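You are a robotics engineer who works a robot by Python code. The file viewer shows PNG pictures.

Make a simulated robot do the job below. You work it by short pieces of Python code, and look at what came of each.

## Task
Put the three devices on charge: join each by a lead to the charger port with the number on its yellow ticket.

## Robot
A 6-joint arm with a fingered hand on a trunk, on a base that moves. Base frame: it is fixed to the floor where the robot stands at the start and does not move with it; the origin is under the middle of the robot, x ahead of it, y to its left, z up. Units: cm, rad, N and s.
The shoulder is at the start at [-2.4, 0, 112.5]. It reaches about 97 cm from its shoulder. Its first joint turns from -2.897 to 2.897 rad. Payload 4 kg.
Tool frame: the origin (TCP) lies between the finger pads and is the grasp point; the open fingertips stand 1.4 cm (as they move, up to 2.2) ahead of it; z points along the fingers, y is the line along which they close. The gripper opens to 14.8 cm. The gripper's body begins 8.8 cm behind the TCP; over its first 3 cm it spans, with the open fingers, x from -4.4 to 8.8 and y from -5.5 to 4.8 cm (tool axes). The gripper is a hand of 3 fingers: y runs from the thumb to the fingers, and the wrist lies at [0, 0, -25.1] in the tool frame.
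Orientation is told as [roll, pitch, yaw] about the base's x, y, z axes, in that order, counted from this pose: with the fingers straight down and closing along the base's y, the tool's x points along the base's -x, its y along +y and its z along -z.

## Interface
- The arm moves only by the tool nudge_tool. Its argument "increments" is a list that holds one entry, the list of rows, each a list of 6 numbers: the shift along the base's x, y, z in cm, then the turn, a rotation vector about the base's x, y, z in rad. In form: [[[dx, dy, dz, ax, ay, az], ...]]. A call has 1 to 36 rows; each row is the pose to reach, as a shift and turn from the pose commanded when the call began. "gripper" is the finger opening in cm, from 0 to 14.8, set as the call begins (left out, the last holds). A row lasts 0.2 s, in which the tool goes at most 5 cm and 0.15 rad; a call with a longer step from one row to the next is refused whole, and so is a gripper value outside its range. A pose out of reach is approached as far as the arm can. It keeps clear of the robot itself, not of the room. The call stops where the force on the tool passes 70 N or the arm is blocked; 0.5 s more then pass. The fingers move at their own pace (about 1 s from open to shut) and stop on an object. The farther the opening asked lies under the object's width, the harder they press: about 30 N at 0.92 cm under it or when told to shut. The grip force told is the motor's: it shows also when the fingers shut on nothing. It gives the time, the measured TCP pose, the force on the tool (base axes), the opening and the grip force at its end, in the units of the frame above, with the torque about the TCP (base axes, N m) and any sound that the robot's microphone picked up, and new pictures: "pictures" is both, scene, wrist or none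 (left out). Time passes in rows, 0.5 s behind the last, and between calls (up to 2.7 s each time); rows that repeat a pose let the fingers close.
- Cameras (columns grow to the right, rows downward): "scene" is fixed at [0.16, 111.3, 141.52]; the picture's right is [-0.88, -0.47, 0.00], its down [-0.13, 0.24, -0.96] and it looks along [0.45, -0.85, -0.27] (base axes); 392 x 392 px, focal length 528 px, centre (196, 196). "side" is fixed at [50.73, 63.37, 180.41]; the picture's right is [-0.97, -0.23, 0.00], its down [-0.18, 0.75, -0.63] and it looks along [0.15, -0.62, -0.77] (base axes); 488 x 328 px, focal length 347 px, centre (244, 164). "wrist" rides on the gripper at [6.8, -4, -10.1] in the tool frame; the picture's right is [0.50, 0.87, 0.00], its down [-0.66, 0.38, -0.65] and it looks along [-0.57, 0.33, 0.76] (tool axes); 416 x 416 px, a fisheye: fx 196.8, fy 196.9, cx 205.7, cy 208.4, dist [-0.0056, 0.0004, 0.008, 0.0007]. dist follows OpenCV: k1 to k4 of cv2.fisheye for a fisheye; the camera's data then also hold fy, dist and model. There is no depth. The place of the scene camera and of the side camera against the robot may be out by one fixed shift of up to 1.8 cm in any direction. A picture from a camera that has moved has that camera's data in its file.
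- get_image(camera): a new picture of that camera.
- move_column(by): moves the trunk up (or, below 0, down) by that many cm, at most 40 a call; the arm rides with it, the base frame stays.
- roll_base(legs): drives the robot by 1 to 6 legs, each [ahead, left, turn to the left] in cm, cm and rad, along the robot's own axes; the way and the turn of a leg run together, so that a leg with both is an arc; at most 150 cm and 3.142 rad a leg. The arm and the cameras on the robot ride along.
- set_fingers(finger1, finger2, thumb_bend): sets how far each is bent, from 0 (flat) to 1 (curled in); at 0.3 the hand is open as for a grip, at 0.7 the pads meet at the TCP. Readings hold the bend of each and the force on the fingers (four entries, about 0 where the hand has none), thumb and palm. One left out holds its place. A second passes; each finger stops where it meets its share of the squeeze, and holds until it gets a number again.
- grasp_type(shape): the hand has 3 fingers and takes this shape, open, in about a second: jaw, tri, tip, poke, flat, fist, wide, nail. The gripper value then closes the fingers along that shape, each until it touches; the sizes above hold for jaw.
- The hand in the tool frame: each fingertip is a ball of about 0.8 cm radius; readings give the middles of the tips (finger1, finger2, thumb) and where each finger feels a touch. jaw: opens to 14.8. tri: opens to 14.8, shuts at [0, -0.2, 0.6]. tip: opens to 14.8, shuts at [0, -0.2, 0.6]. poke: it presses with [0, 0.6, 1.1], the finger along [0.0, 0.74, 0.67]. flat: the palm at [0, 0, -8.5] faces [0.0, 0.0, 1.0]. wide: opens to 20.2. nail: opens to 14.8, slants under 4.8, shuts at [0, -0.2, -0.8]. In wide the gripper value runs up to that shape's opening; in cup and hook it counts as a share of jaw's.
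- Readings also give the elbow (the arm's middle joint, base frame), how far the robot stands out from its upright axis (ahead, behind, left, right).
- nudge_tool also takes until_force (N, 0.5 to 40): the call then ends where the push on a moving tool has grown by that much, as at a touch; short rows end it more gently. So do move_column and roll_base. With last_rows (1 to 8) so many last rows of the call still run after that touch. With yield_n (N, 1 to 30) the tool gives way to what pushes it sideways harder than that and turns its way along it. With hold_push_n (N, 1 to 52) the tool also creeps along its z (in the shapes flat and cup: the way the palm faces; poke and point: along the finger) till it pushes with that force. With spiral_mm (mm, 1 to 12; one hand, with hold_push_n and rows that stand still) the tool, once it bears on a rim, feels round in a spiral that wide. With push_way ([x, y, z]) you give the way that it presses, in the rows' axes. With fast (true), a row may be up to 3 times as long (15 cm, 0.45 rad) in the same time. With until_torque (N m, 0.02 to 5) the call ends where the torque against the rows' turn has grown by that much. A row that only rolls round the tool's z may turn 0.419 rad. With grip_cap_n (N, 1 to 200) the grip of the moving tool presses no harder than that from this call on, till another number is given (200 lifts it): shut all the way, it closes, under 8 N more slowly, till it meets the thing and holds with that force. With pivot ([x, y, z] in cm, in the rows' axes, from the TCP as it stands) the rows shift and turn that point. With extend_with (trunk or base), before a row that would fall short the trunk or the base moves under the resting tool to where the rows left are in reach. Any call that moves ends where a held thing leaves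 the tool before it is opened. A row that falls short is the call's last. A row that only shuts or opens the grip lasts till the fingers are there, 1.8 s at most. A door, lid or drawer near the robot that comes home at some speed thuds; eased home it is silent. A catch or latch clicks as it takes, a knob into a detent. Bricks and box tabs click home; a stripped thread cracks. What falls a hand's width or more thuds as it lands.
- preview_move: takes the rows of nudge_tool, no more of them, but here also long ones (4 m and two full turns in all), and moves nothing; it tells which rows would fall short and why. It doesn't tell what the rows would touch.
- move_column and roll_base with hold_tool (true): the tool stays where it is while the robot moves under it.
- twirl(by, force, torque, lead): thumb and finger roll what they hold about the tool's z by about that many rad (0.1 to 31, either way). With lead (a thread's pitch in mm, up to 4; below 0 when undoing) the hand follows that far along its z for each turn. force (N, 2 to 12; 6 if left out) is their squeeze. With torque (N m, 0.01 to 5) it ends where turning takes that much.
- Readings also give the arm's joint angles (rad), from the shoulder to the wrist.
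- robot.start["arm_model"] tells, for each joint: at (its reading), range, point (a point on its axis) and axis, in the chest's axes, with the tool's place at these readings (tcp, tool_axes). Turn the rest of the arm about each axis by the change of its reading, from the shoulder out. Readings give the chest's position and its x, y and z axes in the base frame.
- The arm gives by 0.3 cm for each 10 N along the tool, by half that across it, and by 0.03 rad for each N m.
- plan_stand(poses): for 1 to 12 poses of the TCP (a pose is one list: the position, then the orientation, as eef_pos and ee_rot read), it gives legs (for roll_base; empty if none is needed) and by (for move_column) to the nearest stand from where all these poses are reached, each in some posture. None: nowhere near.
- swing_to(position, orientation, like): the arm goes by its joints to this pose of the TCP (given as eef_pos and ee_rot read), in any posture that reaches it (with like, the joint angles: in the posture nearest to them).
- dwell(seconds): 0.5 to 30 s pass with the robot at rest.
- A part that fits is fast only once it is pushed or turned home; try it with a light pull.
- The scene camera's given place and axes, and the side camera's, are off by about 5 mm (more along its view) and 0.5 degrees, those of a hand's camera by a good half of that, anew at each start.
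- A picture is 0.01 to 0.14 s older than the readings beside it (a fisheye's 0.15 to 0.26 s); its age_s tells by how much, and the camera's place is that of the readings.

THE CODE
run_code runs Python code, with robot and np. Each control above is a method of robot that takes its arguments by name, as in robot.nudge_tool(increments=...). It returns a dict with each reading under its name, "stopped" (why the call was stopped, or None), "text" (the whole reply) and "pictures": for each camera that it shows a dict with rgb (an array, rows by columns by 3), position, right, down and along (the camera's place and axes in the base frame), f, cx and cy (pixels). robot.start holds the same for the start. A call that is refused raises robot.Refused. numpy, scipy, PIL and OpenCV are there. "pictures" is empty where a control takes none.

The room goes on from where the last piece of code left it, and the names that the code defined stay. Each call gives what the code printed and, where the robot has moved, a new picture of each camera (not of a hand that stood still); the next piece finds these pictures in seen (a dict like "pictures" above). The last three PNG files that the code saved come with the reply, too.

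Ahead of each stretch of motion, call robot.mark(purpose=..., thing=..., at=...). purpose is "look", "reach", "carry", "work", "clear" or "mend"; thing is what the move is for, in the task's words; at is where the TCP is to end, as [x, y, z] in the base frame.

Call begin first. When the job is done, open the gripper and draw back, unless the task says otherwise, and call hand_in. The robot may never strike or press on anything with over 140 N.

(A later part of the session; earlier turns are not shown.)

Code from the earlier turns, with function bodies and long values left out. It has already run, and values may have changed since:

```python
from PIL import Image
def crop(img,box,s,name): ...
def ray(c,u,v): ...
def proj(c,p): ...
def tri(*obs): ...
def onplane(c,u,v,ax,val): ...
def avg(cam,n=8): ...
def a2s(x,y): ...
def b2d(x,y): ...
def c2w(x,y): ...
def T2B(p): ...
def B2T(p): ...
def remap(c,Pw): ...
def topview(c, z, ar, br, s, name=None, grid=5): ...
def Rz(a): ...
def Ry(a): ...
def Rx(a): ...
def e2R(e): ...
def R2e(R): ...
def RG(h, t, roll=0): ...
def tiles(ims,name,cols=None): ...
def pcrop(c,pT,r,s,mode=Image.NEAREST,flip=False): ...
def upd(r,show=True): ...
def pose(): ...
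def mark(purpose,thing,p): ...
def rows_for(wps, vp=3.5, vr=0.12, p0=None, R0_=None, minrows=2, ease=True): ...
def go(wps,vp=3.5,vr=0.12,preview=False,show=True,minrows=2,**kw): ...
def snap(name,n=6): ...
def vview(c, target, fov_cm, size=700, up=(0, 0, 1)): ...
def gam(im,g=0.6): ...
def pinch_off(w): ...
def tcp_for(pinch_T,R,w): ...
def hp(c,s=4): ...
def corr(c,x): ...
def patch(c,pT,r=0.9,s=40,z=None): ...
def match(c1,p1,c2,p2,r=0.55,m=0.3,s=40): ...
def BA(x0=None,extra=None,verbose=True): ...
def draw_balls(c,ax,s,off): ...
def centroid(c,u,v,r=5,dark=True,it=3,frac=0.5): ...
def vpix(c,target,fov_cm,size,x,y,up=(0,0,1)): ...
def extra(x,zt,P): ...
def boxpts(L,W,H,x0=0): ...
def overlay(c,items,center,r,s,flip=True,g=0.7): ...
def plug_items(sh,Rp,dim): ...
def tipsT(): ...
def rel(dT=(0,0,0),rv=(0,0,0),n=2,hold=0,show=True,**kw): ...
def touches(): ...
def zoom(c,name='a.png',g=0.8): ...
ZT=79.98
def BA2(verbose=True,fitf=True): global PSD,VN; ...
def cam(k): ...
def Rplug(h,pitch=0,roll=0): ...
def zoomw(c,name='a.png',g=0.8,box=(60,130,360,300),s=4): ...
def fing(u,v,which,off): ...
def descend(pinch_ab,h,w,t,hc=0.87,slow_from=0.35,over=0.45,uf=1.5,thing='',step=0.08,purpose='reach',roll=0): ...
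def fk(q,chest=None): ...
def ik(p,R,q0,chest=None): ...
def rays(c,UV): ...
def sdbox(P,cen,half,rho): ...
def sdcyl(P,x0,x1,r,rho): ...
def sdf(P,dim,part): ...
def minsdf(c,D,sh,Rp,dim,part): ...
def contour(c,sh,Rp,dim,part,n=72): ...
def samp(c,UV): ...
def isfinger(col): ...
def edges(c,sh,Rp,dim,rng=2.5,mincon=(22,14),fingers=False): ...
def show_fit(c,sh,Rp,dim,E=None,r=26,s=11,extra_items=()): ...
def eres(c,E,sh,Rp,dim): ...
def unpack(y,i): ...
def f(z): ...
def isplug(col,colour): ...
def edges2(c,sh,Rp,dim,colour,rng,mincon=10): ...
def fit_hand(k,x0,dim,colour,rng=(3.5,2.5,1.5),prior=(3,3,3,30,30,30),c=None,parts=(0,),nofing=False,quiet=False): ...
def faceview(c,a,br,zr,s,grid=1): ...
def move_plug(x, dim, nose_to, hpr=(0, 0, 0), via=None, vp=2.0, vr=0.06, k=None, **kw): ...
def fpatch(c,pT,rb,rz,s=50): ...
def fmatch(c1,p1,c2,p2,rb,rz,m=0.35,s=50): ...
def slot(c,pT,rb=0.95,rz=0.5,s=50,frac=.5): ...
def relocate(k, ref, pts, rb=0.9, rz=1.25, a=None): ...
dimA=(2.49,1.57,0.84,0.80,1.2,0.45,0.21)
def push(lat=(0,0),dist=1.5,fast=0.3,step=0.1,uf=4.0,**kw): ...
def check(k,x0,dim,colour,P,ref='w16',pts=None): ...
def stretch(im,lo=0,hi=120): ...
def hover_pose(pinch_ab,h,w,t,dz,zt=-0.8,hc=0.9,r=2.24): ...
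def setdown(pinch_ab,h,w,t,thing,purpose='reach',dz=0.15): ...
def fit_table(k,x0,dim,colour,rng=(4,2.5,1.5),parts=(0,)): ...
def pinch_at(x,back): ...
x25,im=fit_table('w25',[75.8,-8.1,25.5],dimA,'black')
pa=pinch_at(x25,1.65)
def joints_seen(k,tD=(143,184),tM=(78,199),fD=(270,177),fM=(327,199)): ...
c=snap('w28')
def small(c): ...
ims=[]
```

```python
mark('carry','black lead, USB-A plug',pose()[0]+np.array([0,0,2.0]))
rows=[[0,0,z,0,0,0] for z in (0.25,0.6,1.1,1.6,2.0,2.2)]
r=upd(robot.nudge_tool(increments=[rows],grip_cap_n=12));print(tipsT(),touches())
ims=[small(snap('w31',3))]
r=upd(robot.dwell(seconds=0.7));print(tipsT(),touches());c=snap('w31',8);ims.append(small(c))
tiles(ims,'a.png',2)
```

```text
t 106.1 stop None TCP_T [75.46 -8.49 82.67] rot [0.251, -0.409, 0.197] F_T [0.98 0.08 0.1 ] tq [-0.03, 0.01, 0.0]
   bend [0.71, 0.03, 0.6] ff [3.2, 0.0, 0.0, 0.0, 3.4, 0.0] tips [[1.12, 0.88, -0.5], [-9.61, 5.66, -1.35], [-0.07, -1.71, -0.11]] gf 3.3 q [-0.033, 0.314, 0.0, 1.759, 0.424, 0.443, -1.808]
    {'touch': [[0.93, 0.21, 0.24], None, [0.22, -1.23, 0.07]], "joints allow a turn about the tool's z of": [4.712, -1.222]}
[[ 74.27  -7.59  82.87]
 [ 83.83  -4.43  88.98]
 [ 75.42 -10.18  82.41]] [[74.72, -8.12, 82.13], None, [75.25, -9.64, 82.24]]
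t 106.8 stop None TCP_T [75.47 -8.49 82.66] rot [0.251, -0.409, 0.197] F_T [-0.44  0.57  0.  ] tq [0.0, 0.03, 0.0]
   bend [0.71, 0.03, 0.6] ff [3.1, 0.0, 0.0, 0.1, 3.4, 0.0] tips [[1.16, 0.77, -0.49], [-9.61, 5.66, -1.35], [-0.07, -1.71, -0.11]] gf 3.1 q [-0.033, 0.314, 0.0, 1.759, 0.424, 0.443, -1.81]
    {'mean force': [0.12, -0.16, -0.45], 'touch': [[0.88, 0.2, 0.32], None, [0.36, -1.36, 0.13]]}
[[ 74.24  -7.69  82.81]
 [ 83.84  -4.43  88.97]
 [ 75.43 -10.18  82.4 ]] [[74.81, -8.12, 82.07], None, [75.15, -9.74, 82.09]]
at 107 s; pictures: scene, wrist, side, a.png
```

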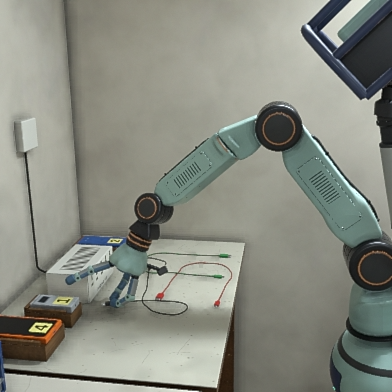

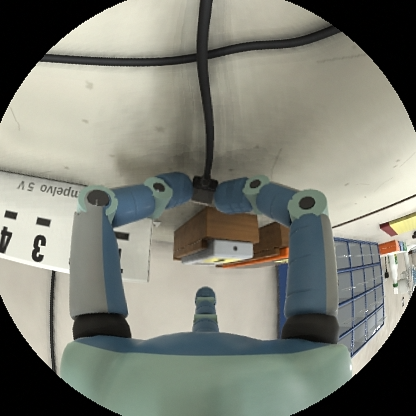

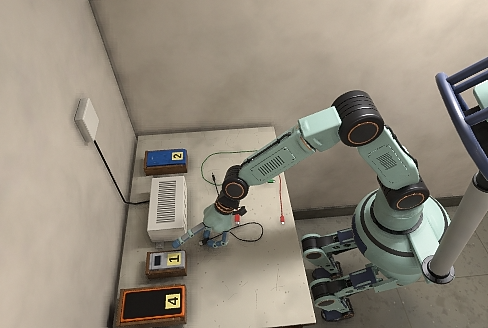

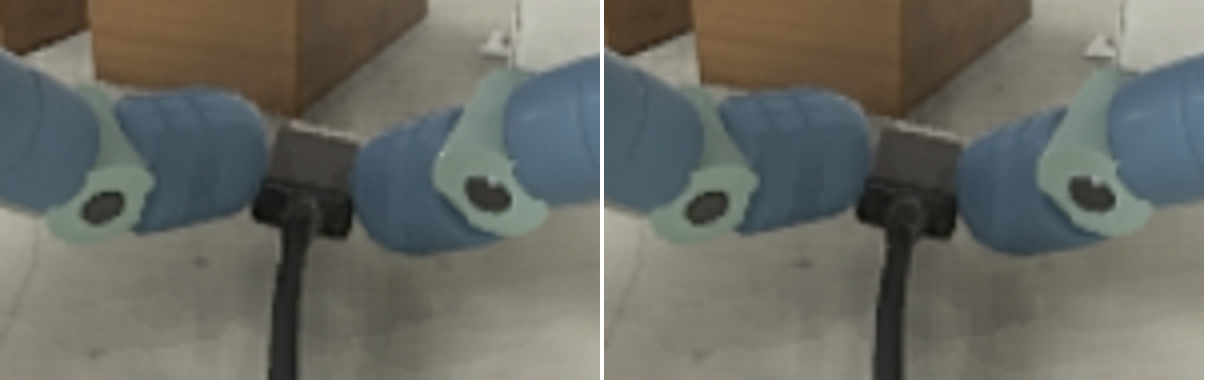

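```python
ims=[]
r=upd(robot.set_fingers(finger1=1.0,thumb_bend=1.0));print(tipsT(),touches());ims.append(small(snap('w32',3)))
r=upd(robot.dwell(seconds=0.7));print(tipsT(),touches());ims.append(small(snap('w32b',6)))
tiles(ims,'a.png',2)
```

```text
t 107.7 stop None TCP_T [75.47 -8.49 82.66] rot [0.251, -0.409, 0.197] F_T [-0.44 -0.06  0.1 ] tq [0.01, -0.03, 0.02]
   bend [0.71, 0.03, 0.63] ff [3.3, 0.0, 0.1, 0.0, 3.1, 0.0] tips [[0.98, 0.92, -0.19], [-9.61, 5.66, -1.35], [0.1, -1.69, 0.29]] gf 2.8 q [-0.033, 0.316, 0.0, 1.759, 0.424, 0.443, -1.81]
    {'mean force': [-0.32, 0.35, -0.05], 'touch': [[0.92, 0.28, 0.59], None, [0.4, -1.3, 0.51]]}
[[ 74.53  -7.51  82.65]
 [ 83.84  -4.43  88.97]
 [ 75.45 -10.06  81.98]] [[74.89, -7.99, 81.83], None, [75.28, -9.61, 81.75]]
t 108.4 stop None TCP_T [75.47 -8.49 82.66] rot [0.251, -0.409, 0.197] F_T [ 0.    0.32 -0.6 ] tq [0.0, -0.03, 0.02]
   bend [0.71, 0.03, 0.63] ff [3.2, 0.1, 0.1, 0.1, 3.3, 0.0] tips [[0.98, 0.92, -0.19], [-9.61, 5.66, -1.35], [0.1, -1.69, 0.29]] gf 3.6 q [-0.033, 0.316, 0.0, 1.759, 0.424, 0.443, -1.81]
    {'mean force': [-0.11, -0.1, -0.04], 'touch': [[0.94, 0.29, 0.61], None, [0.45, -1.3, 0.52]]}
[[ 74.53  -7.51  82.65]
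 [ 83.84  -4.43  88.97]
 [ 75.45 -10.06  81.98]] [[74.88, -7.97, 81.81], None, [75.24, -9.6, 81.72]]
at 108 s; pictures: scene, wrist, side, a.png
```

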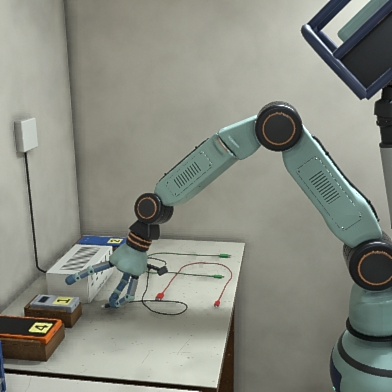

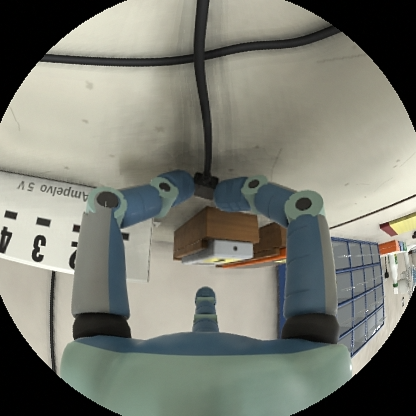

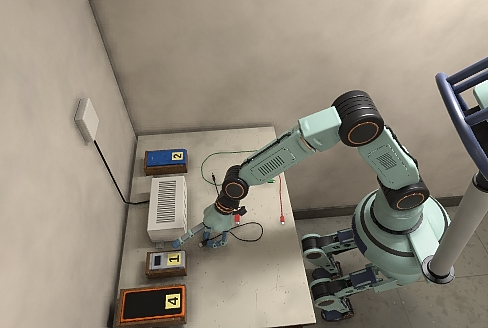

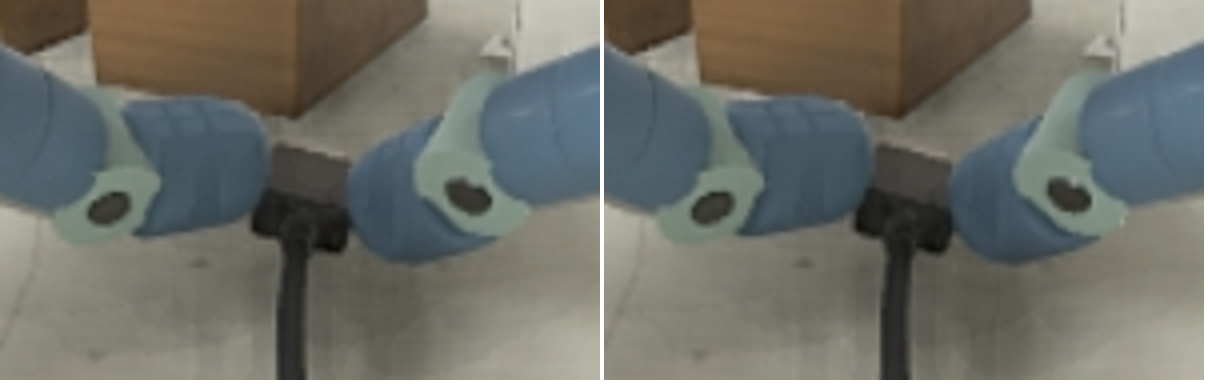

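```python
ims=[]
for i in range(2):
    r=upd(robot.set_fingers(finger1=1.0,thumb_bend=1.0));print(tipsT(),touches());ims.append(small(snap('w33_%d'%i,3)))
    if r['finger forces'][0]<1:break
tiles(ims,'a.png',2)
```

```text
t 109.3 stop None TCP_T [75.47 -8.49 82.66] rot [0.251, -0.409, 0.197] F_T [ 0.35  0.09 -0.5 ] tq [0.01, 0.0, 0.01]
   bend [0.73, 0.03, 0.66] ff [0.0, 0.1, 0.0, 0.0, 0.1, 0.0] tips [[0.64, 0.3, -0.4], [-9.61, 5.66, -1.35], [-0.03, -1.1, 0.3]] gf 0.1 q [-0.033, 0.316, 0.0, 1.759, 0.424, 0.443, -1.81]
    {'mean force': [-0.12, 0.03, -0.08]}
[[74.73 -8.2  82.83]
 [83.84 -4.43 88.97]
 [75.59 -9.5  82.15]] []
at 109 s; pictures: scene, wrist, side, a.png
```

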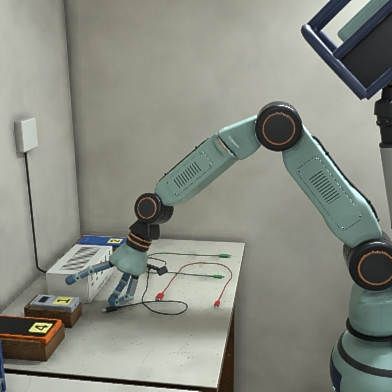

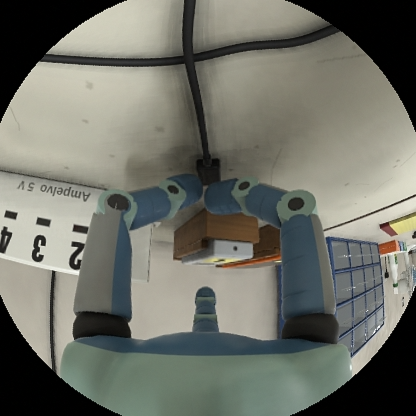

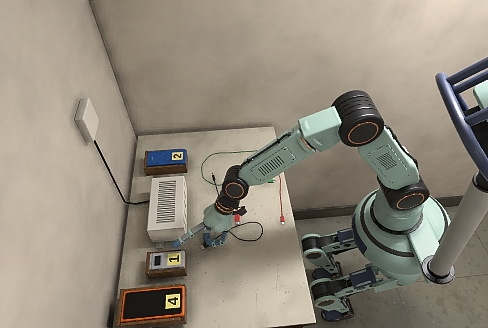

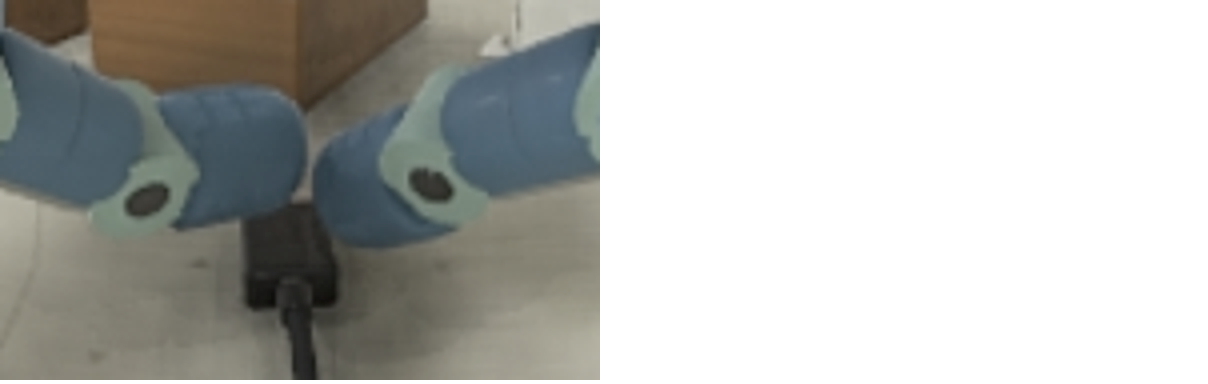

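```python
mark('mend','black lead, USB-A plug',pose()[0])
r=rel((0,0,0.3),n=1,hold=7,gripper=4.2,grip_cap_n=200);print(r['gripper_width'],tipsT())
c=snap('w34');x34,im=fit_table('w34',[75.9,-8.0,30],dimA,'black',rng=(6,4,2.5,1.5))
tiles([im,topview(cam('w34'),ZT+.42,(68,78),(-14,-4),57,grid=1)],'a.png')
```

```text
t 111.4 stop None TCP_T [75.38 -8.27 82.96] rot [0.251, -0.409, 0.197] F_T [ 0.   0.  -0.7] tq [0.06, -0.01, 0.02]
   bend [0.64, 0.63, 0.51] ff [0.1, 0.0, 0.0, 0.0, 0.0, 0.0] tips [[2.47, 1.34, -0.77], [-2.4, 1.38, -0.88], [-0.01, -3.03, -0.84]] gf 2.7 q [-0.033, 0.311, 0.0, 1.756, 0.417, 0.45, -1.803]
    {'mean force': [0.07, 0.06, -0.05], "joints allow a turn about the tool's z of": [4.712, -1.222]}
4.06 [[ 72.86  -6.81  82.97]
 [ 77.24  -7.39  85.01]
 [ 74.94 -11.38  83.02]]
w34 shoulder,heading [76.31 -7.6  30.19] rms 0.71 64
at 111 s; pictures: scene, wrist, side, a.png
```

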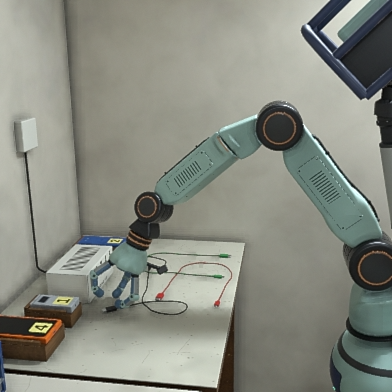

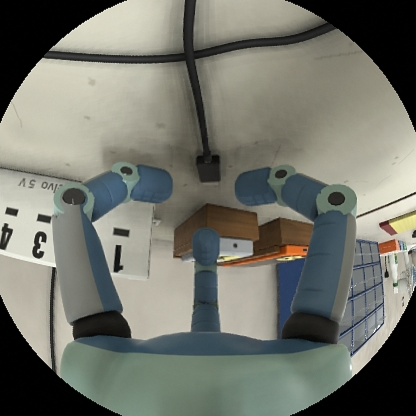

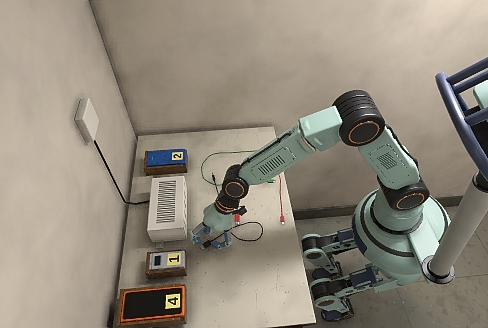

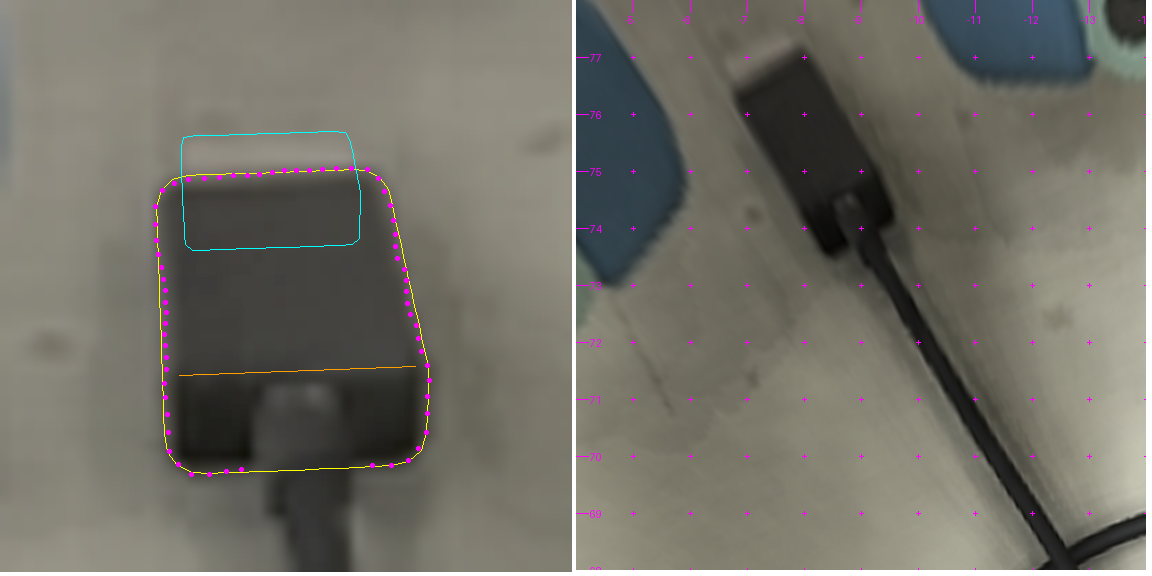

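```python
pa=pinch_at(x34,2.49+0.68)
pe,Rh=hover_pose(pa,x34[2],0.08,27,1.0,r=1.55);mark('mend','black lead, USB-A plug',pe-[0,0,1.0])
rows=rows_for([(pe,Rh)],vp=0.35,vr=0.03);r=upd(robot.nudge_tool(increments=[rows+[rows[-1]]],gripper=1.5));print(tipsT())
r=setdown(pa,x34[2],0.08,27,'black lead, USB-A plug','mend')
ims=[small(snap('w35',3))]
r=rel((0,0,0),n=6,gripper=0,grip_cap_n=8,hold_push_n=3,push_way=[0,0,-1]);print(r['gripper_width'],tipsT(),touches())
ims.append(small(snap('w36',4)));tiles(ims,'a.png',2)
```

```text
t 113.3 stop None TCP_T [74.23 -8.93 81.38] rot [0.248, -0.402, 0.286] F_T [-0.38 -0.19 -0.4 ] tq [0.0, 0.02, -0.01]
   bend [0.71, 0.72, 0.59] ff [0.1, 0.0, 0.0, 0.0, 0.1, 0.0] tips [[1.37, 0.79, -0.84], [-1.3, 0.81, -0.92], [0.0, -1.51, -0.73]] gf 0.0 q [-0.005, 0.319, 0.0, 1.789, 0.536, 0.461, -2.018]
    {"joints allow a turn about the tool's z of": [5.061, -0.873]}
[[ 72.6   -8.29  81.77]
 [ 75.03  -8.4   82.89]
 [ 74.02 -10.56  81.69]]
t 115.5 stop None TCP_T [74.26 -8.83 80.54] rot [0.249, -0.409, 0.284] F_T [0.38 0.19 3.1 ] tq [-0.01, 0.05, 0.0]
   bend [0.72, 0.72, 0.59] ff [1.4, 0.0, 0.0, 0.0, 1.6, 0.0] tips [[1.37, 0.79, -0.84], [-1.3, 0.81, -0.92], [0.0, -1.58, -0.91]] gf 0.1 q [-0.005, 0.333, 0.0, 1.801, 0.579, 0.431, -2.065]
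    {'mean force': [-0.18, -0.24, 0.77], 'touch': [[1.77, 0.43, -0.1], None, [0.5, -1.75, -0.2]], "joints allow a turn about the tool's z of": [5.061, -0.873]}
[[ 72.63  -8.19  80.92]
 [ 75.05  -8.31  82.06]
 [ 73.98 -10.58  80.99]] [[72.58, -8.36, 80.02], None, [73.82, -10.56, 80.12]]
t 117.2 stop None TCP_T [74.28 -8.83 80.67] rot [0.249, -0.408, 0.287] F_T [-0.61 -0.85  2.  ] tq [-0.01, 0.04, 0.0]
   bend [0.74, 0.75, 0.63] ff [0.1, 0.0, 0.1, 0.1, 0.0, 0.0] tips [[0.8, 0.44, -0.8], [-0.5, 0.37, -0.89], [0.0, -0.87, -0.82]] gf 0.1 q [-0.005, 0.332, 0.0, 1.801, 0.574, 0.435, -2.059]
    {'mean force': [0.12, 0.52, 3.38], "joints allow a turn about the tool's z of": [5.061, -0.873]}
0.04 [[73.2  -8.55 81.16]
 [74.36 -8.69 81.74]
 [74.   -9.86 81.2 ]] []
at 117 s; pictures: scene, wrist, side, a.png
```

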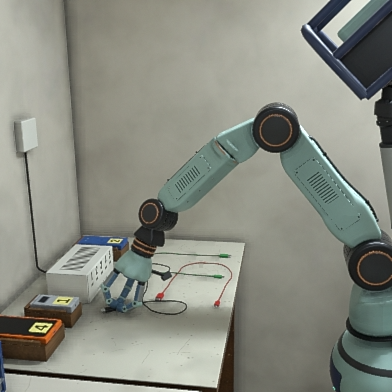

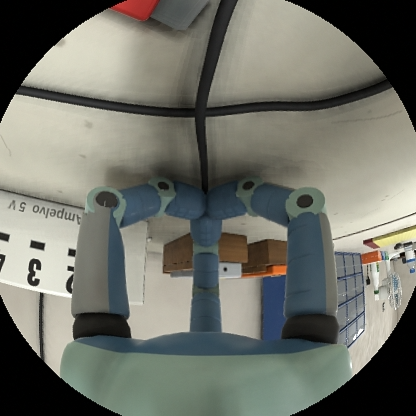

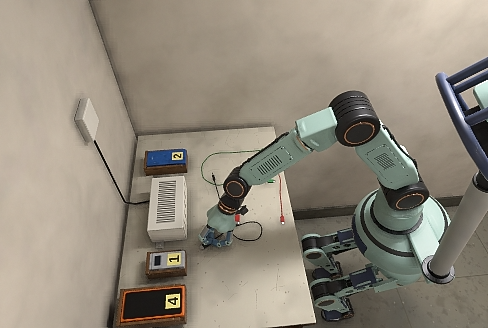

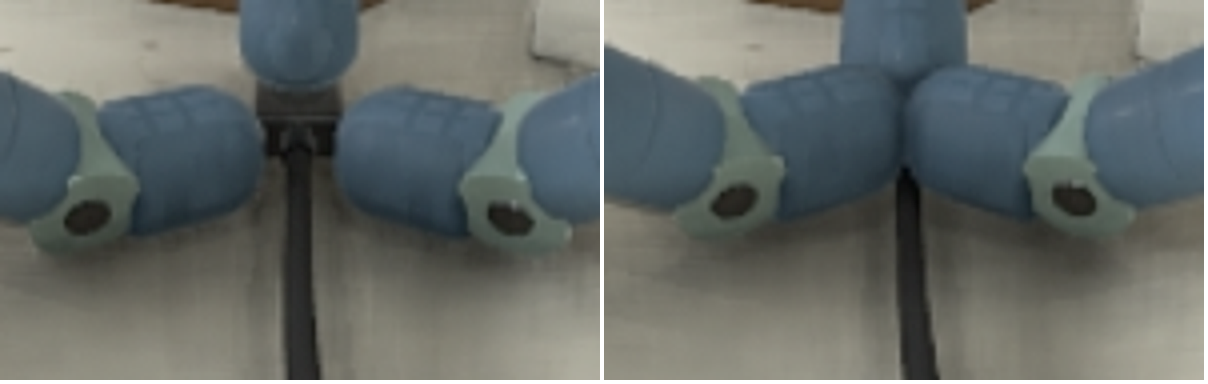

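```python
p,R=pose();mark('mend','black lead, USB-A plug',p+[0,0,1.0])
rows=[[0,0,z,0,0,0] for z in (0.1,0.3,0.55,0.8,1.0,1.0,1.0)]
r=upd(robot.nudge_tool(increments=[rows],gripper=3.0,grip_cap_n=200));print(r['gripper_width'],tipsT())
c=snap('w37');x37,im=fit_table('w37',x34,dimA,'black',rng=(6,4,2.5,1.5));tiles([im,small(c)],'a.png')
```

```text
t 118.7 stop None TCP_T [74.24 -8.85 81.42] rot [0.249, -0.408, 0.287] F_T [0.07 0.19 0.1 ] tq [0.03, 0.01, 0.0]
   bend [0.67, 0.67, 0.55] ff [0.1, 0.0, 0.0, 0.0, 0.1, 0.1] tips [[2.05, 1.19, -0.82], [-2.04, 1.19, -0.79], [0.02, -2.35, -0.73]] gf 0.0 q [-0.005, 0.316, 0.0, 1.796, 0.55, 0.452, -2.03]
    {'mean force': [-0.24, -0.51, -0.1], "joints allow a turn about the tool's z of": [5.061, -0.873]}
2.93 [[ 71.97  -7.79  81.61]
 [ 75.73  -7.95  83.2 ]
 [ 74.06 -11.3   81.53]]
w37 shoulder,heading [77.04 -7.27 31.2 ] rms 0.5 62
at 119 s; pictures: scene, wrist, side, a.png
```

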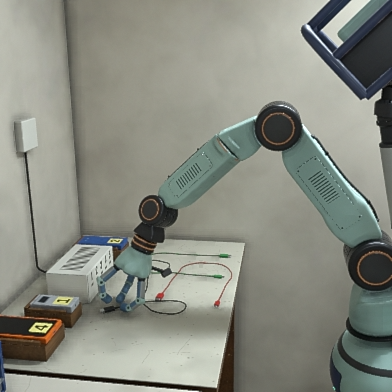

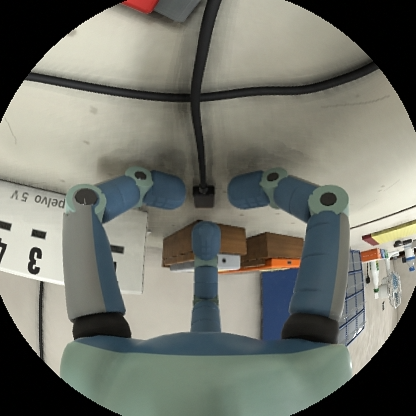

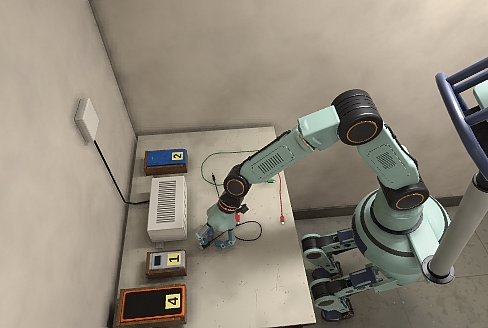

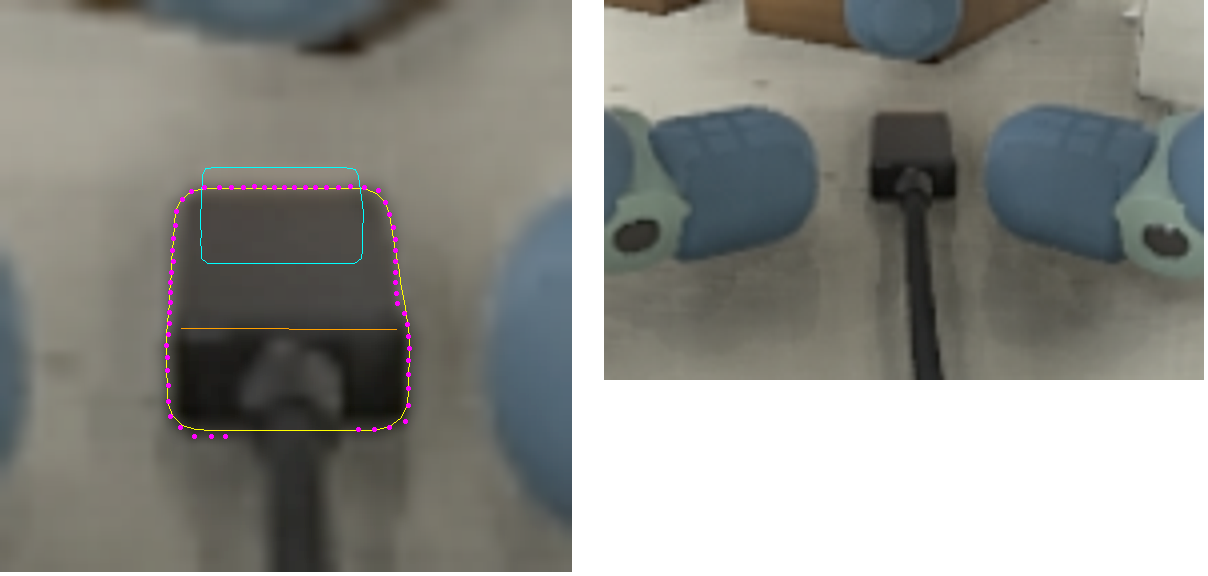

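```python
pa=pinch_at(x37,1.8)
r=setdown(pa,x37[2]+3,1.57,22,'black lead, USB-A plug','mend')
ims=[small(snap('w38',3))]
r=rel((0,0,0),n=8,gripper=1.1,grip_cap_n=8,hold_push_n=3,push_way=[0,0,-1]);print(r['gripper_width'],tipsT(),touches())
ims.append(small(snap('w39',4)));tiles(ims,'a.png',2)
```

```text
t 121.8 stop None TCP_T [76.49 -7.55 80.42] rot [0.198, -0.331, 0.369] F_T [-0.92 -0.53  2.3 ] tq [-0.02, 0.08, 0.03]
   bend [0.67, 0.67, 0.55] ff [1.5, 0.1, 0.1, 0.1, 0.6, 0.0] tips [[2.05, 1.19, -0.82], [-2.04, 1.19, -0.79], [0.02, -2.35, -0.73]] gf 0.1 q [-0.04, 0.415, 0.0, 1.616, 0.346, 0.592, -1.868]
    {'mean force': [-0.24, 0.25, 0.53], 'touch': [[2.45, 0.93, -0.11], None, [0.54, -2.6, -0.1]], "joints allow a turn about the tool's z of": [4.887, -1.047]}
[[ 74.17  -6.63  80.74]
 [ 78.05  -6.48  82.04]
 [ 76.47 -10.    80.65]] [[74.04, -6.75, 79.9], None, [76.2, -10.13, 79.85]]
t 123.9 stop None TCP_T [76.49 -7.55 80.41] rot [0.197, -0.329, 0.37] F_T [ 0.22 -0.29  2.9 ] tq [-0.06, 0.01, 0.0]
   bend [0.71, 0.75, 0.58] ff [7.2, 0.1, 0.0, 0.0, 9.5, 0.0] tips [[1.32, 0.9, -0.85], [-0.79, 0.49, -1.12], [-0.02, -1.77, -0.86]] gf 8.1 q [-0.04, 0.415, 0.0, 1.62, 0.346, 0.586, -1.869]
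    {'mean force': [0.0, -0.13, 2.47], 'touch': [[1.09, 0.34, -0.3], None, [0.42, -1.42, -0.2]], "joints allow a turn about the tool's z of": [4.887, -1.047]}
1.58 [[74.89 -6.89 80.94]
 [76.85 -7.28 81.8 ]
 [76.42 -9.46 80.89]] [[75.34, -7.32, 80.4], None, [76.18, -9.0, 80.2]]
at 124 s; pictures: scene, wrist, side, a.png
```

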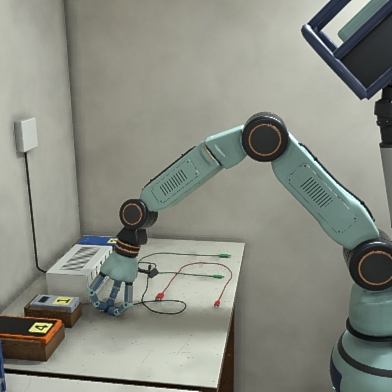

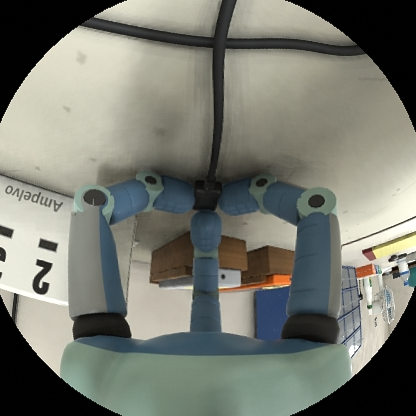

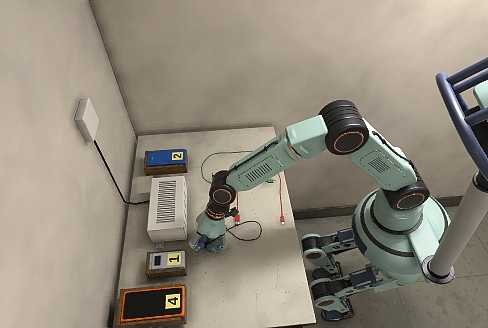

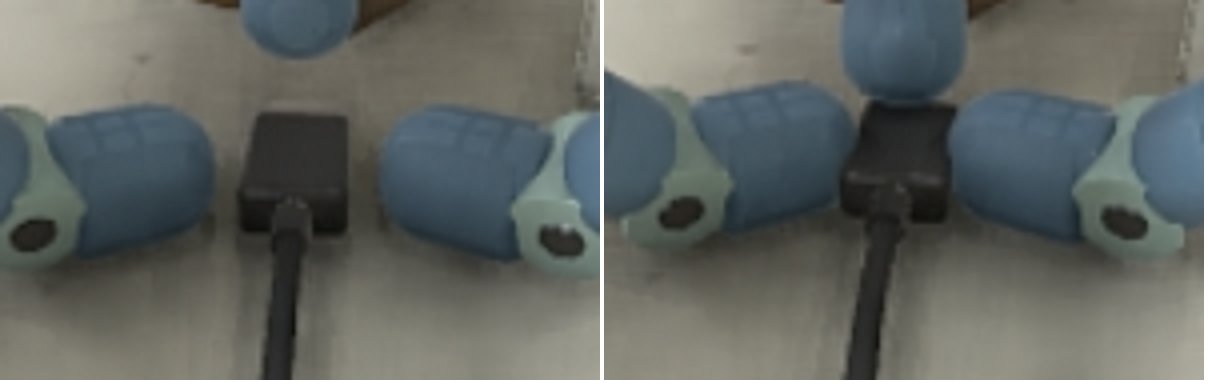

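```python
p,R=pose();R2=RG(5,22);pe=T2B([73.3,-12.8,87.2])
mark('carry','black lead, USB-A plug to port 1',pe)
r=go([(p+[0,0,1.5],R),(p+T2B([-0.8,-1,4.5]),RG(25,22)),(pe,R2)],vp=1.1,vr=0.08);print(r['gripper_width'],tipsT(),touches())
ims=[small(snap('w40',3))]
r=upd(robot.set_fingers(finger2=0.0));
r=upd(robot.dwell(seconds=1.5));print(tipsT(),touches())
ims.append(small(snap('w41',3)));tiles(ims,'a.png',2)
```

```text
t 126.7 stop None TCP_T [ 73.39 -12.71  87.13] rot [0.206, -0.326, -0.135] F_T [-0.48 -0.47 -0.3 ] tq [-0.01, -0.01, 0.02]
   bend [0.71, 0.73, 0.58] ff [3.8, 0.0, 0.0, 0.0, 3.8, 0.0] tips [[1.56, 0.84, -0.78], [-1.0, 0.62, -0.96], [0.07, -1.67, -0.78]] gf 3.7 q [-0.024, 0.213, 0.0, 1.747, 0.051, 0.578, -1.157]
    {'touch': [[1.26, 0.2, -0.31], None, [0.4, -1.17, -0.26]], "joints allow a turn about the tool's z of": [4.189, -1.745]}
1.58 [[ 72.1  -11.32  87.52]
 [ 74.12 -12.62  88.46]
 [ 72.4  -14.22  87.51]] [[72.29, -12.0, 87.05], None, [72.51, -13.61, 87.02]]
t 128.0 stop None TCP_T [ 73.41 -12.69  87.14] rot [0.203, -0.33, -0.135] F_T [-0.51  0.07  1.  ] tq [0.0, 0.0, 0.0]
   bend [0.71, 0.62, 0.58] ff [3.5, 0.1, 0.1, 0.0, 3.6, 0.1] tips [[1.43, 0.75, -0.77], [-2.39, 1.38, -0.34], [0.01, -1.82, -0.75]] gf 3.4 q [-0.024, 0.215, 0.0, 1.747, 0.049, 0.578, -1.157]
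    {'mean force': [0.1, -0.11, 0.12], 'touch': [[1.24, 0.2, -0.37], None, [0.39, -1.15, -0.39]]}
t 129.5 stop None TCP_T [ 73.41 -12.69  87.14] rot [0.203, -0.33, -0.135] F_T [ 1.24  0.52 -1.  ] tq [-0.02, 0.01, -0.04]
   bend [0.71, 0.59, 0.59] ff [3.8, 0.1, 0.0, 0.1, 3.9, 0.1] tips [[1.48, 0.83, -0.79], [-2.7, 1.59, -0.12], [0.01, -1.82, -0.75]] gf 3.7 q [-0.024, 0.215, 0.0, 1.747, 0.049, 0.578, -1.157]
    {'mean force': [-0.08, -0.11, 0.16], 'touch': [[1.27, 0.12, -0.25], None, [0.42, -1.26, -0.29]]}
[[ 72.18 -11.34  87.55]
 [ 76.25 -12.41  88.43]
 [ 72.42 -14.36  87.48]] [[72.29, -12.05, 86.98], None, [72.46, -13.67, 87.03]]
at 129 s; pictures: scene, wrist, side, a.png
```

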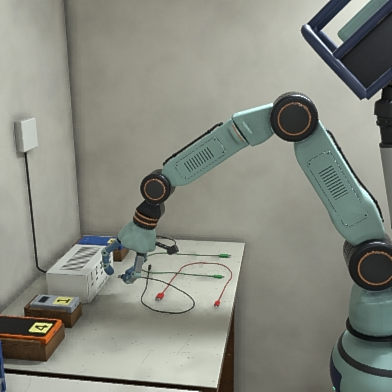

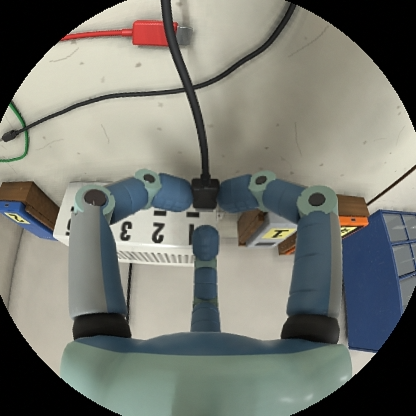

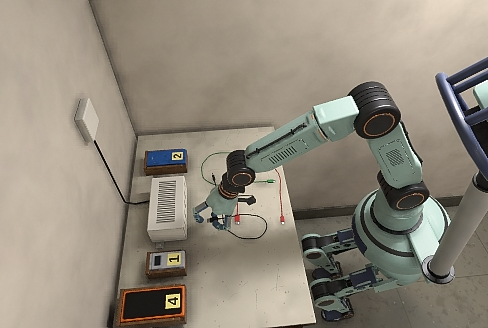

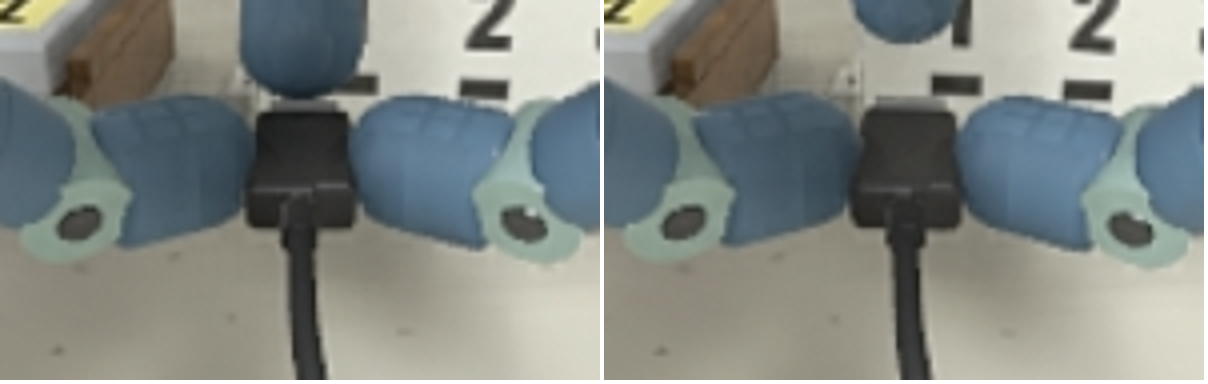

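```python
r=rel((0,0,0),n=7,gripper=0,grip_cap_n=10);print(r['gripper_width'],tipsT(),touches())
ims=[small(snap('w42',3))]
r=upd(robot.dwell(seconds=0.8));print(r['gripper_width'],tipsT(),touches())
ims.append(small(snap('w43',3)));tiles(ims,'a.png',2)
```

```text
t 131.4 stop None TCP_T [ 73.4  -12.69  87.14] rot [0.203, -0.33, -0.135] F_T [-0.1  -0.28  0.2 ] tq [0.01, 0.02, 0.03]
   bend [0.71, 0.73, 0.57] ff [0.0, 0.0, 0.1, 0.0, 0.0, 0.0] tips [[1.46, 0.91, -0.78], [-0.88, 0.45, -0.71], [0.0, -2.02, -0.72]] gf 0.1 q [-0.024, 0.215, 0.0, 1.747, 0.049, 0.578, -1.157]
    {'mean force': [0.18, -0.03, -0.13], "joints allow a turn about the tool's z of": [4.189, -1.745]}
1.62 [[ 72.22 -11.28  87.56]
 [ 74.05 -12.69  88.17]
 [ 72.35 -14.54  87.42]] []
t 132.4 stop None TCP_T [ 73.41 -12.69  87.14] rot [0.203, -0.33, -0.135] F_T [-0.06  0.44 -0.2 ] tq [0.03, 0.01, 0.02]
   bend [0.73, 0.75, 0.63] ff [0.0, 0.0, 0.2, 0.0, 0.0, 0.0] tips [[0.78, 0.45, -0.57], [-0.45, 0.29, -0.72], [0.03, -0.87, -0.71]] gf 3.8 q [-0.024, 0.215, 0.0, 1.747, 0.049, 0.578, -1.157]
    {'mean force': [0.01, -0.29, -0.09]}
0.02 [[ 72.71 -11.98  87.5 ]
 [ 73.63 -12.65  88.01]
 [ 72.78 -13.49  87.62]] []
at 132 s; pictures: scene, wrist, side, a.png
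```

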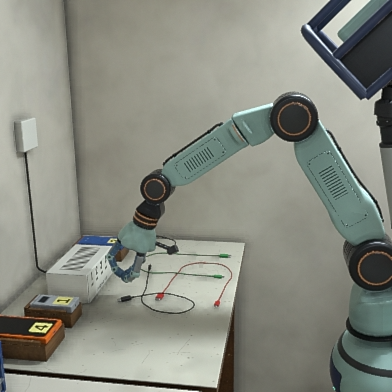

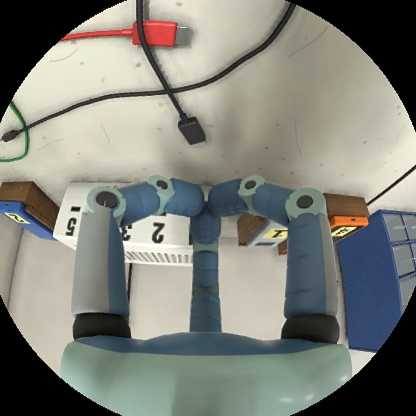

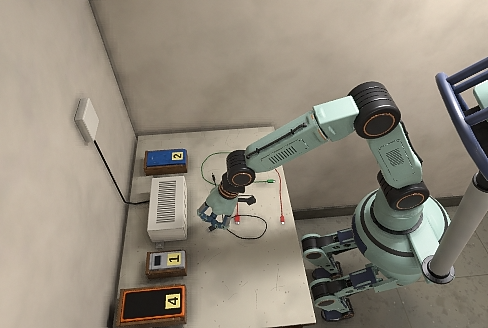

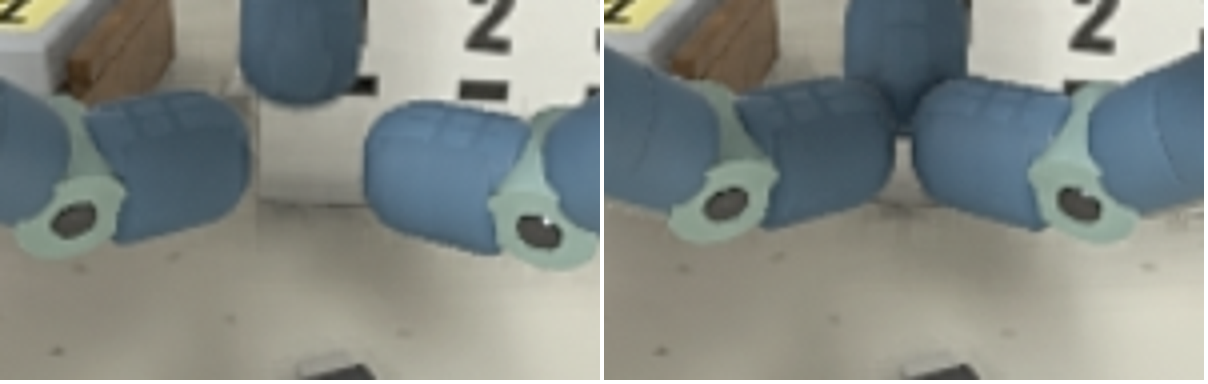

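```python
c=snap('w44');g=B2T(onplane(cam('w44'),197,141,2,ZT+.42));print(g)
x44,im=fit_table('w44',[g[0],g[1],27],dimA,'black',rng=(6,4,2.5,1.5));im.save('a.png')
pa=pinch_at(x44,1.7);pe,Rh=hover_pose(pa,x44[2]+2,1.57,24,1.3);mark('mend','black lead, USB-A plug',pe-[0,0,1.3])
r=go([(pe,Rh)],vp=1.0,vr=0.07,gripper=3.0,grip_cap_n=200);print(r['gripper_width'],tipsT())
c=snap('w45');x45,im2=fit_table('w45',x44,dimA,'black');tiles([im,im2],'a.png')
```

```text
[ 74.45 -13.27  80.4 ]
w44 shoulder,heading [ 74.38 -13.22  26.71] rms 0.56 64
t 134.4 stop None TCP_T [ 73.82 -13.51  81.72] rot [0.214, -0.361, 0.27] F_T [-0.23 -0.66  0.2 ] tq [0.0, 0.0, -0.01]
   bend [0.67, 0.67, 0.55] ff [0.0, 0.0, 0.1, 0.0, 0.1, 0.0] tips [[1.97, 1.08, -0.89], [-2.06, 1.16, -0.83], [0.01, -2.36, -0.87]] gf 0.0 q [0.073, 0.318, 0.0, 1.766, 0.476, 0.531, -1.997]
    {"joints allow a turn about the tool's z of": [4.887, -0.873]}
2.99 [[ 71.65 -12.5   82.05]
 [ 75.44 -12.65  83.44]
 [ 73.54 -15.98  82.04]]
w45 shoulder,heading [ 74.26 -13.36  25.12] rms 1.19 64
at 134 s; pictures: scene, wrist, side, a.png
```

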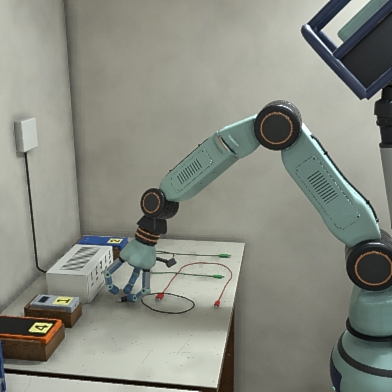

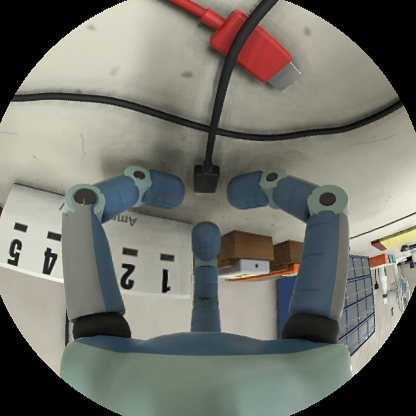

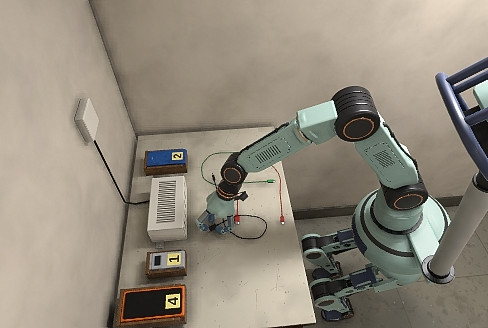

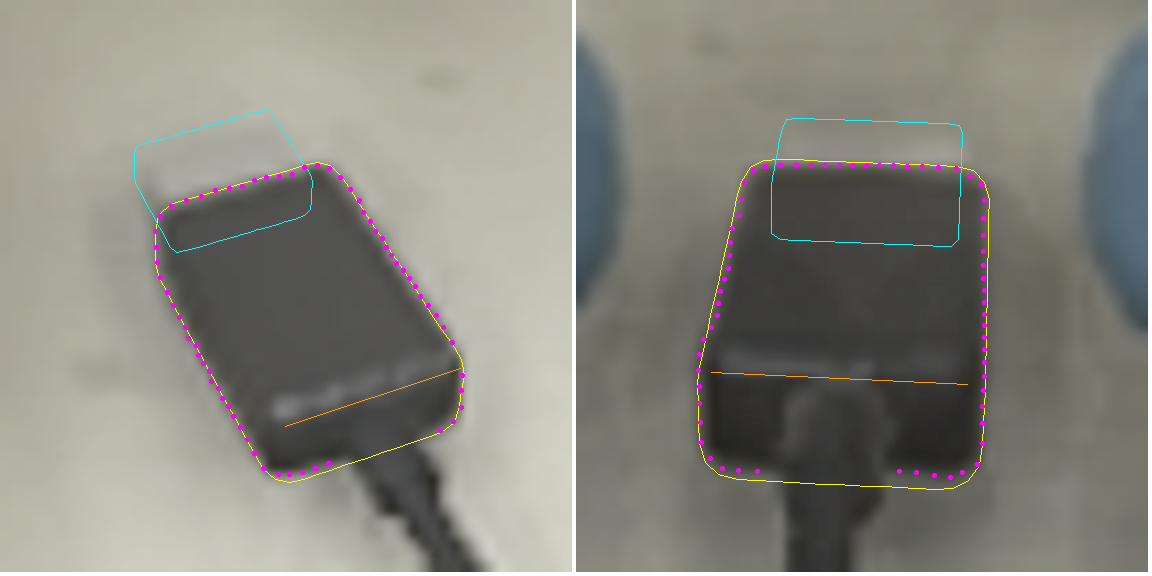

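```python
pa=pinch_at([74.38,-13.28,26],1.7)
r=setdown(pa,28,1.57,24,'black lead, USB-A plug','mend')
ims=[small(snap('w46',3))]
r=rel((0,0,0),n=8,gripper=0,grip_cap_n=10,hold_push_n=3,push_way=[0,0,-1]);print(r['gripper_width'],tipsT(),touches())
ims.append(small(snap('w47',4)));tiles(ims,'a.png',2)
```

```text
t 136.7 stop None TCP_T [ 73.7  -13.61  80.59] rot [0.221, -0.359, 0.257] F_T [-0.36 -1.36  4.1 ] tq [-0.1, 0.0, -0.01]
   bend [0.67, 0.67, 0.55] ff [0.6, 0.1, 0.1, 0.1, 3.3, 0.0] tips [[1.98, 1.22, -0.82], [-2.06, 1.16, -0.83], [-0.02, -2.27, -0.9]] gf 0.1 q [0.075, 0.335, 0.0, 1.775, 0.506, 0.508, -2.019]
    {'mean force': [0.06, 0.04, 1.58], 'touch': [[2.43, 0.81, -0.08], None, [0.47, -2.55, -0.13]], "joints allow a turn about the tool's z of": [5.061, -0.873]}
[[ 71.56 -12.44  80.89]
 [ 75.33 -12.78  82.31]
 [ 73.41 -16.01  80.95]] [[71.4, -12.66, 79.98], None, [73.23, -16.1, 80.02]]
t 138.8 stop None TCP_T [ 73.65 -13.35  80.59] rot [0.223, -0.36, 0.257] F_T [ 0.73  0.28 -0.1 ] tq [-0.03, -0.01, 0.0]
   bend [0.72, 0.79, 0.58] ff [5.0, 0.8, 0.0, 0.0, 5.0, 0.1] tips [[1.12, 0.96, -0.92], [0.01, -0.01, -1.29], [-0.02, -1.7, -0.87]] gf 7.1 q [0.075, 0.333, 0.0, 1.775, 0.508, 0.51, -2.019]
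    {'mean force': [0.29, 0.25, 3.08], 'touch': [[0.88, 0.38, -0.25], [0.79, 0.12, -0.7], [0.41, -1.18, -0.16]], "joints allow a turn about the tool's z of": [5.061, -0.873]}
1.13 [[ 72.27 -12.51  81.23]
 [ 73.17 -13.61  81.76]
 [ 73.36 -15.18  81.04]] [[72.73, -12.96, 80.59], [72.66, -13.31, 80.98], [73.21, -14.51, 80.35]]
at 139 s; pictures: scene, wrist, side, a.png
```

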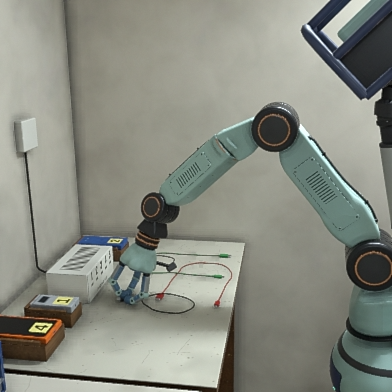

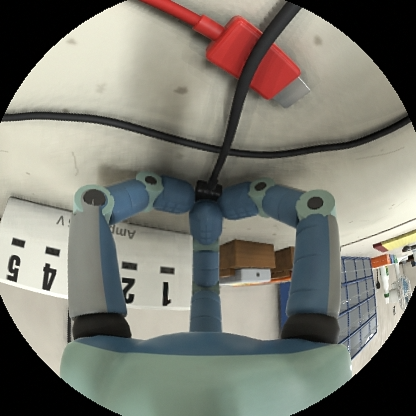

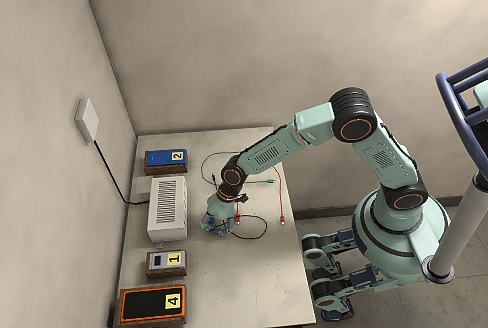

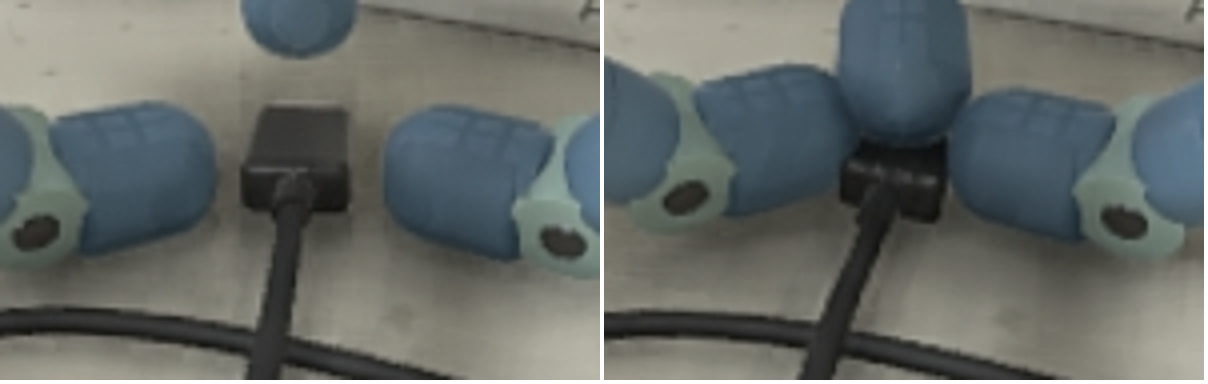

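```python
r=upd(robot.set_fingers(finger2=0.0));print(tipsT(),touches())
ims=[small(snap('w48',3))]
rows=[[0,0,z,0,0,0] for z in (0.3,0.8,1.3,1.5)]
r=upd(robot.nudge_tool(increments=[rows]));print(tipsT(),touches())
ims.append(small(snap('w49',4)));tiles(ims,'a.png',2)
```

```text
t 140.1 stop None TCP_T [ 73.65 -13.35  80.61] rot [0.223, -0.36, 0.257] F_T [0.44 0.06 1.7 ] tq [-0.03, 0.01, 0.04]
   bend [0.72, 0.69, 0.58] ff [6.6, 0.0, 0.0, 0.1, 6.4, 0.0] tips [[1.14, 0.97, -0.84], [-1.49, 0.82, -0.39], [0.06, -1.65, -0.76]] gf 6.3 q [0.075, 0.333, 0.0, 1.777, 0.508, 0.51, -2.021]
    {'mean force': [0.19, 0.2, 1.23], 'touch': [[1.02, 0.31, -0.15], None, [0.38, -1.28, -0.11]]}
[[ 72.28 -12.48  81.18]
 [ 74.89 -12.73  81.66]
 [ 73.32 -15.11  80.94]] [[72.64, -13.0, 80.45], None, [73.26, -14.6, 80.31]]
t 141.2 stop None TCP_T [ 73.81 -13.61  82.12] rot [0.223, -0.36, 0.257] F_T [0.   0.32 1.  ] tq [0.0, 0.01, -0.03]
   bend [0.72, 0.66, 0.58] ff [6.6, 0.1, 0.1, 0.0, 6.7, 0.0] tips [[1.21, 0.91, -0.89], [-1.79, 1.05, -0.18], [0.06, -1.65, -0.76]] gf 6.8 q [0.079, 0.311, 0.0, 1.765, 0.483, 0.541, -1.993]
    {'touch': [[0.84, 0.26, -0.24], None, [0.41, -1.2, -0.19]], "joints allow a turn about the tool's z of": [4.887, -1.047]}
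[[ 72.36 -12.8   82.69]
 [ 75.41 -12.74  83.13]
 [ 73.49 -15.36  82.45]] [[72.94, -13.34, 82.1], None, [73.37, -14.79, 81.9]]
at 141 s; pictures: scene, wrist, side, a.png
```

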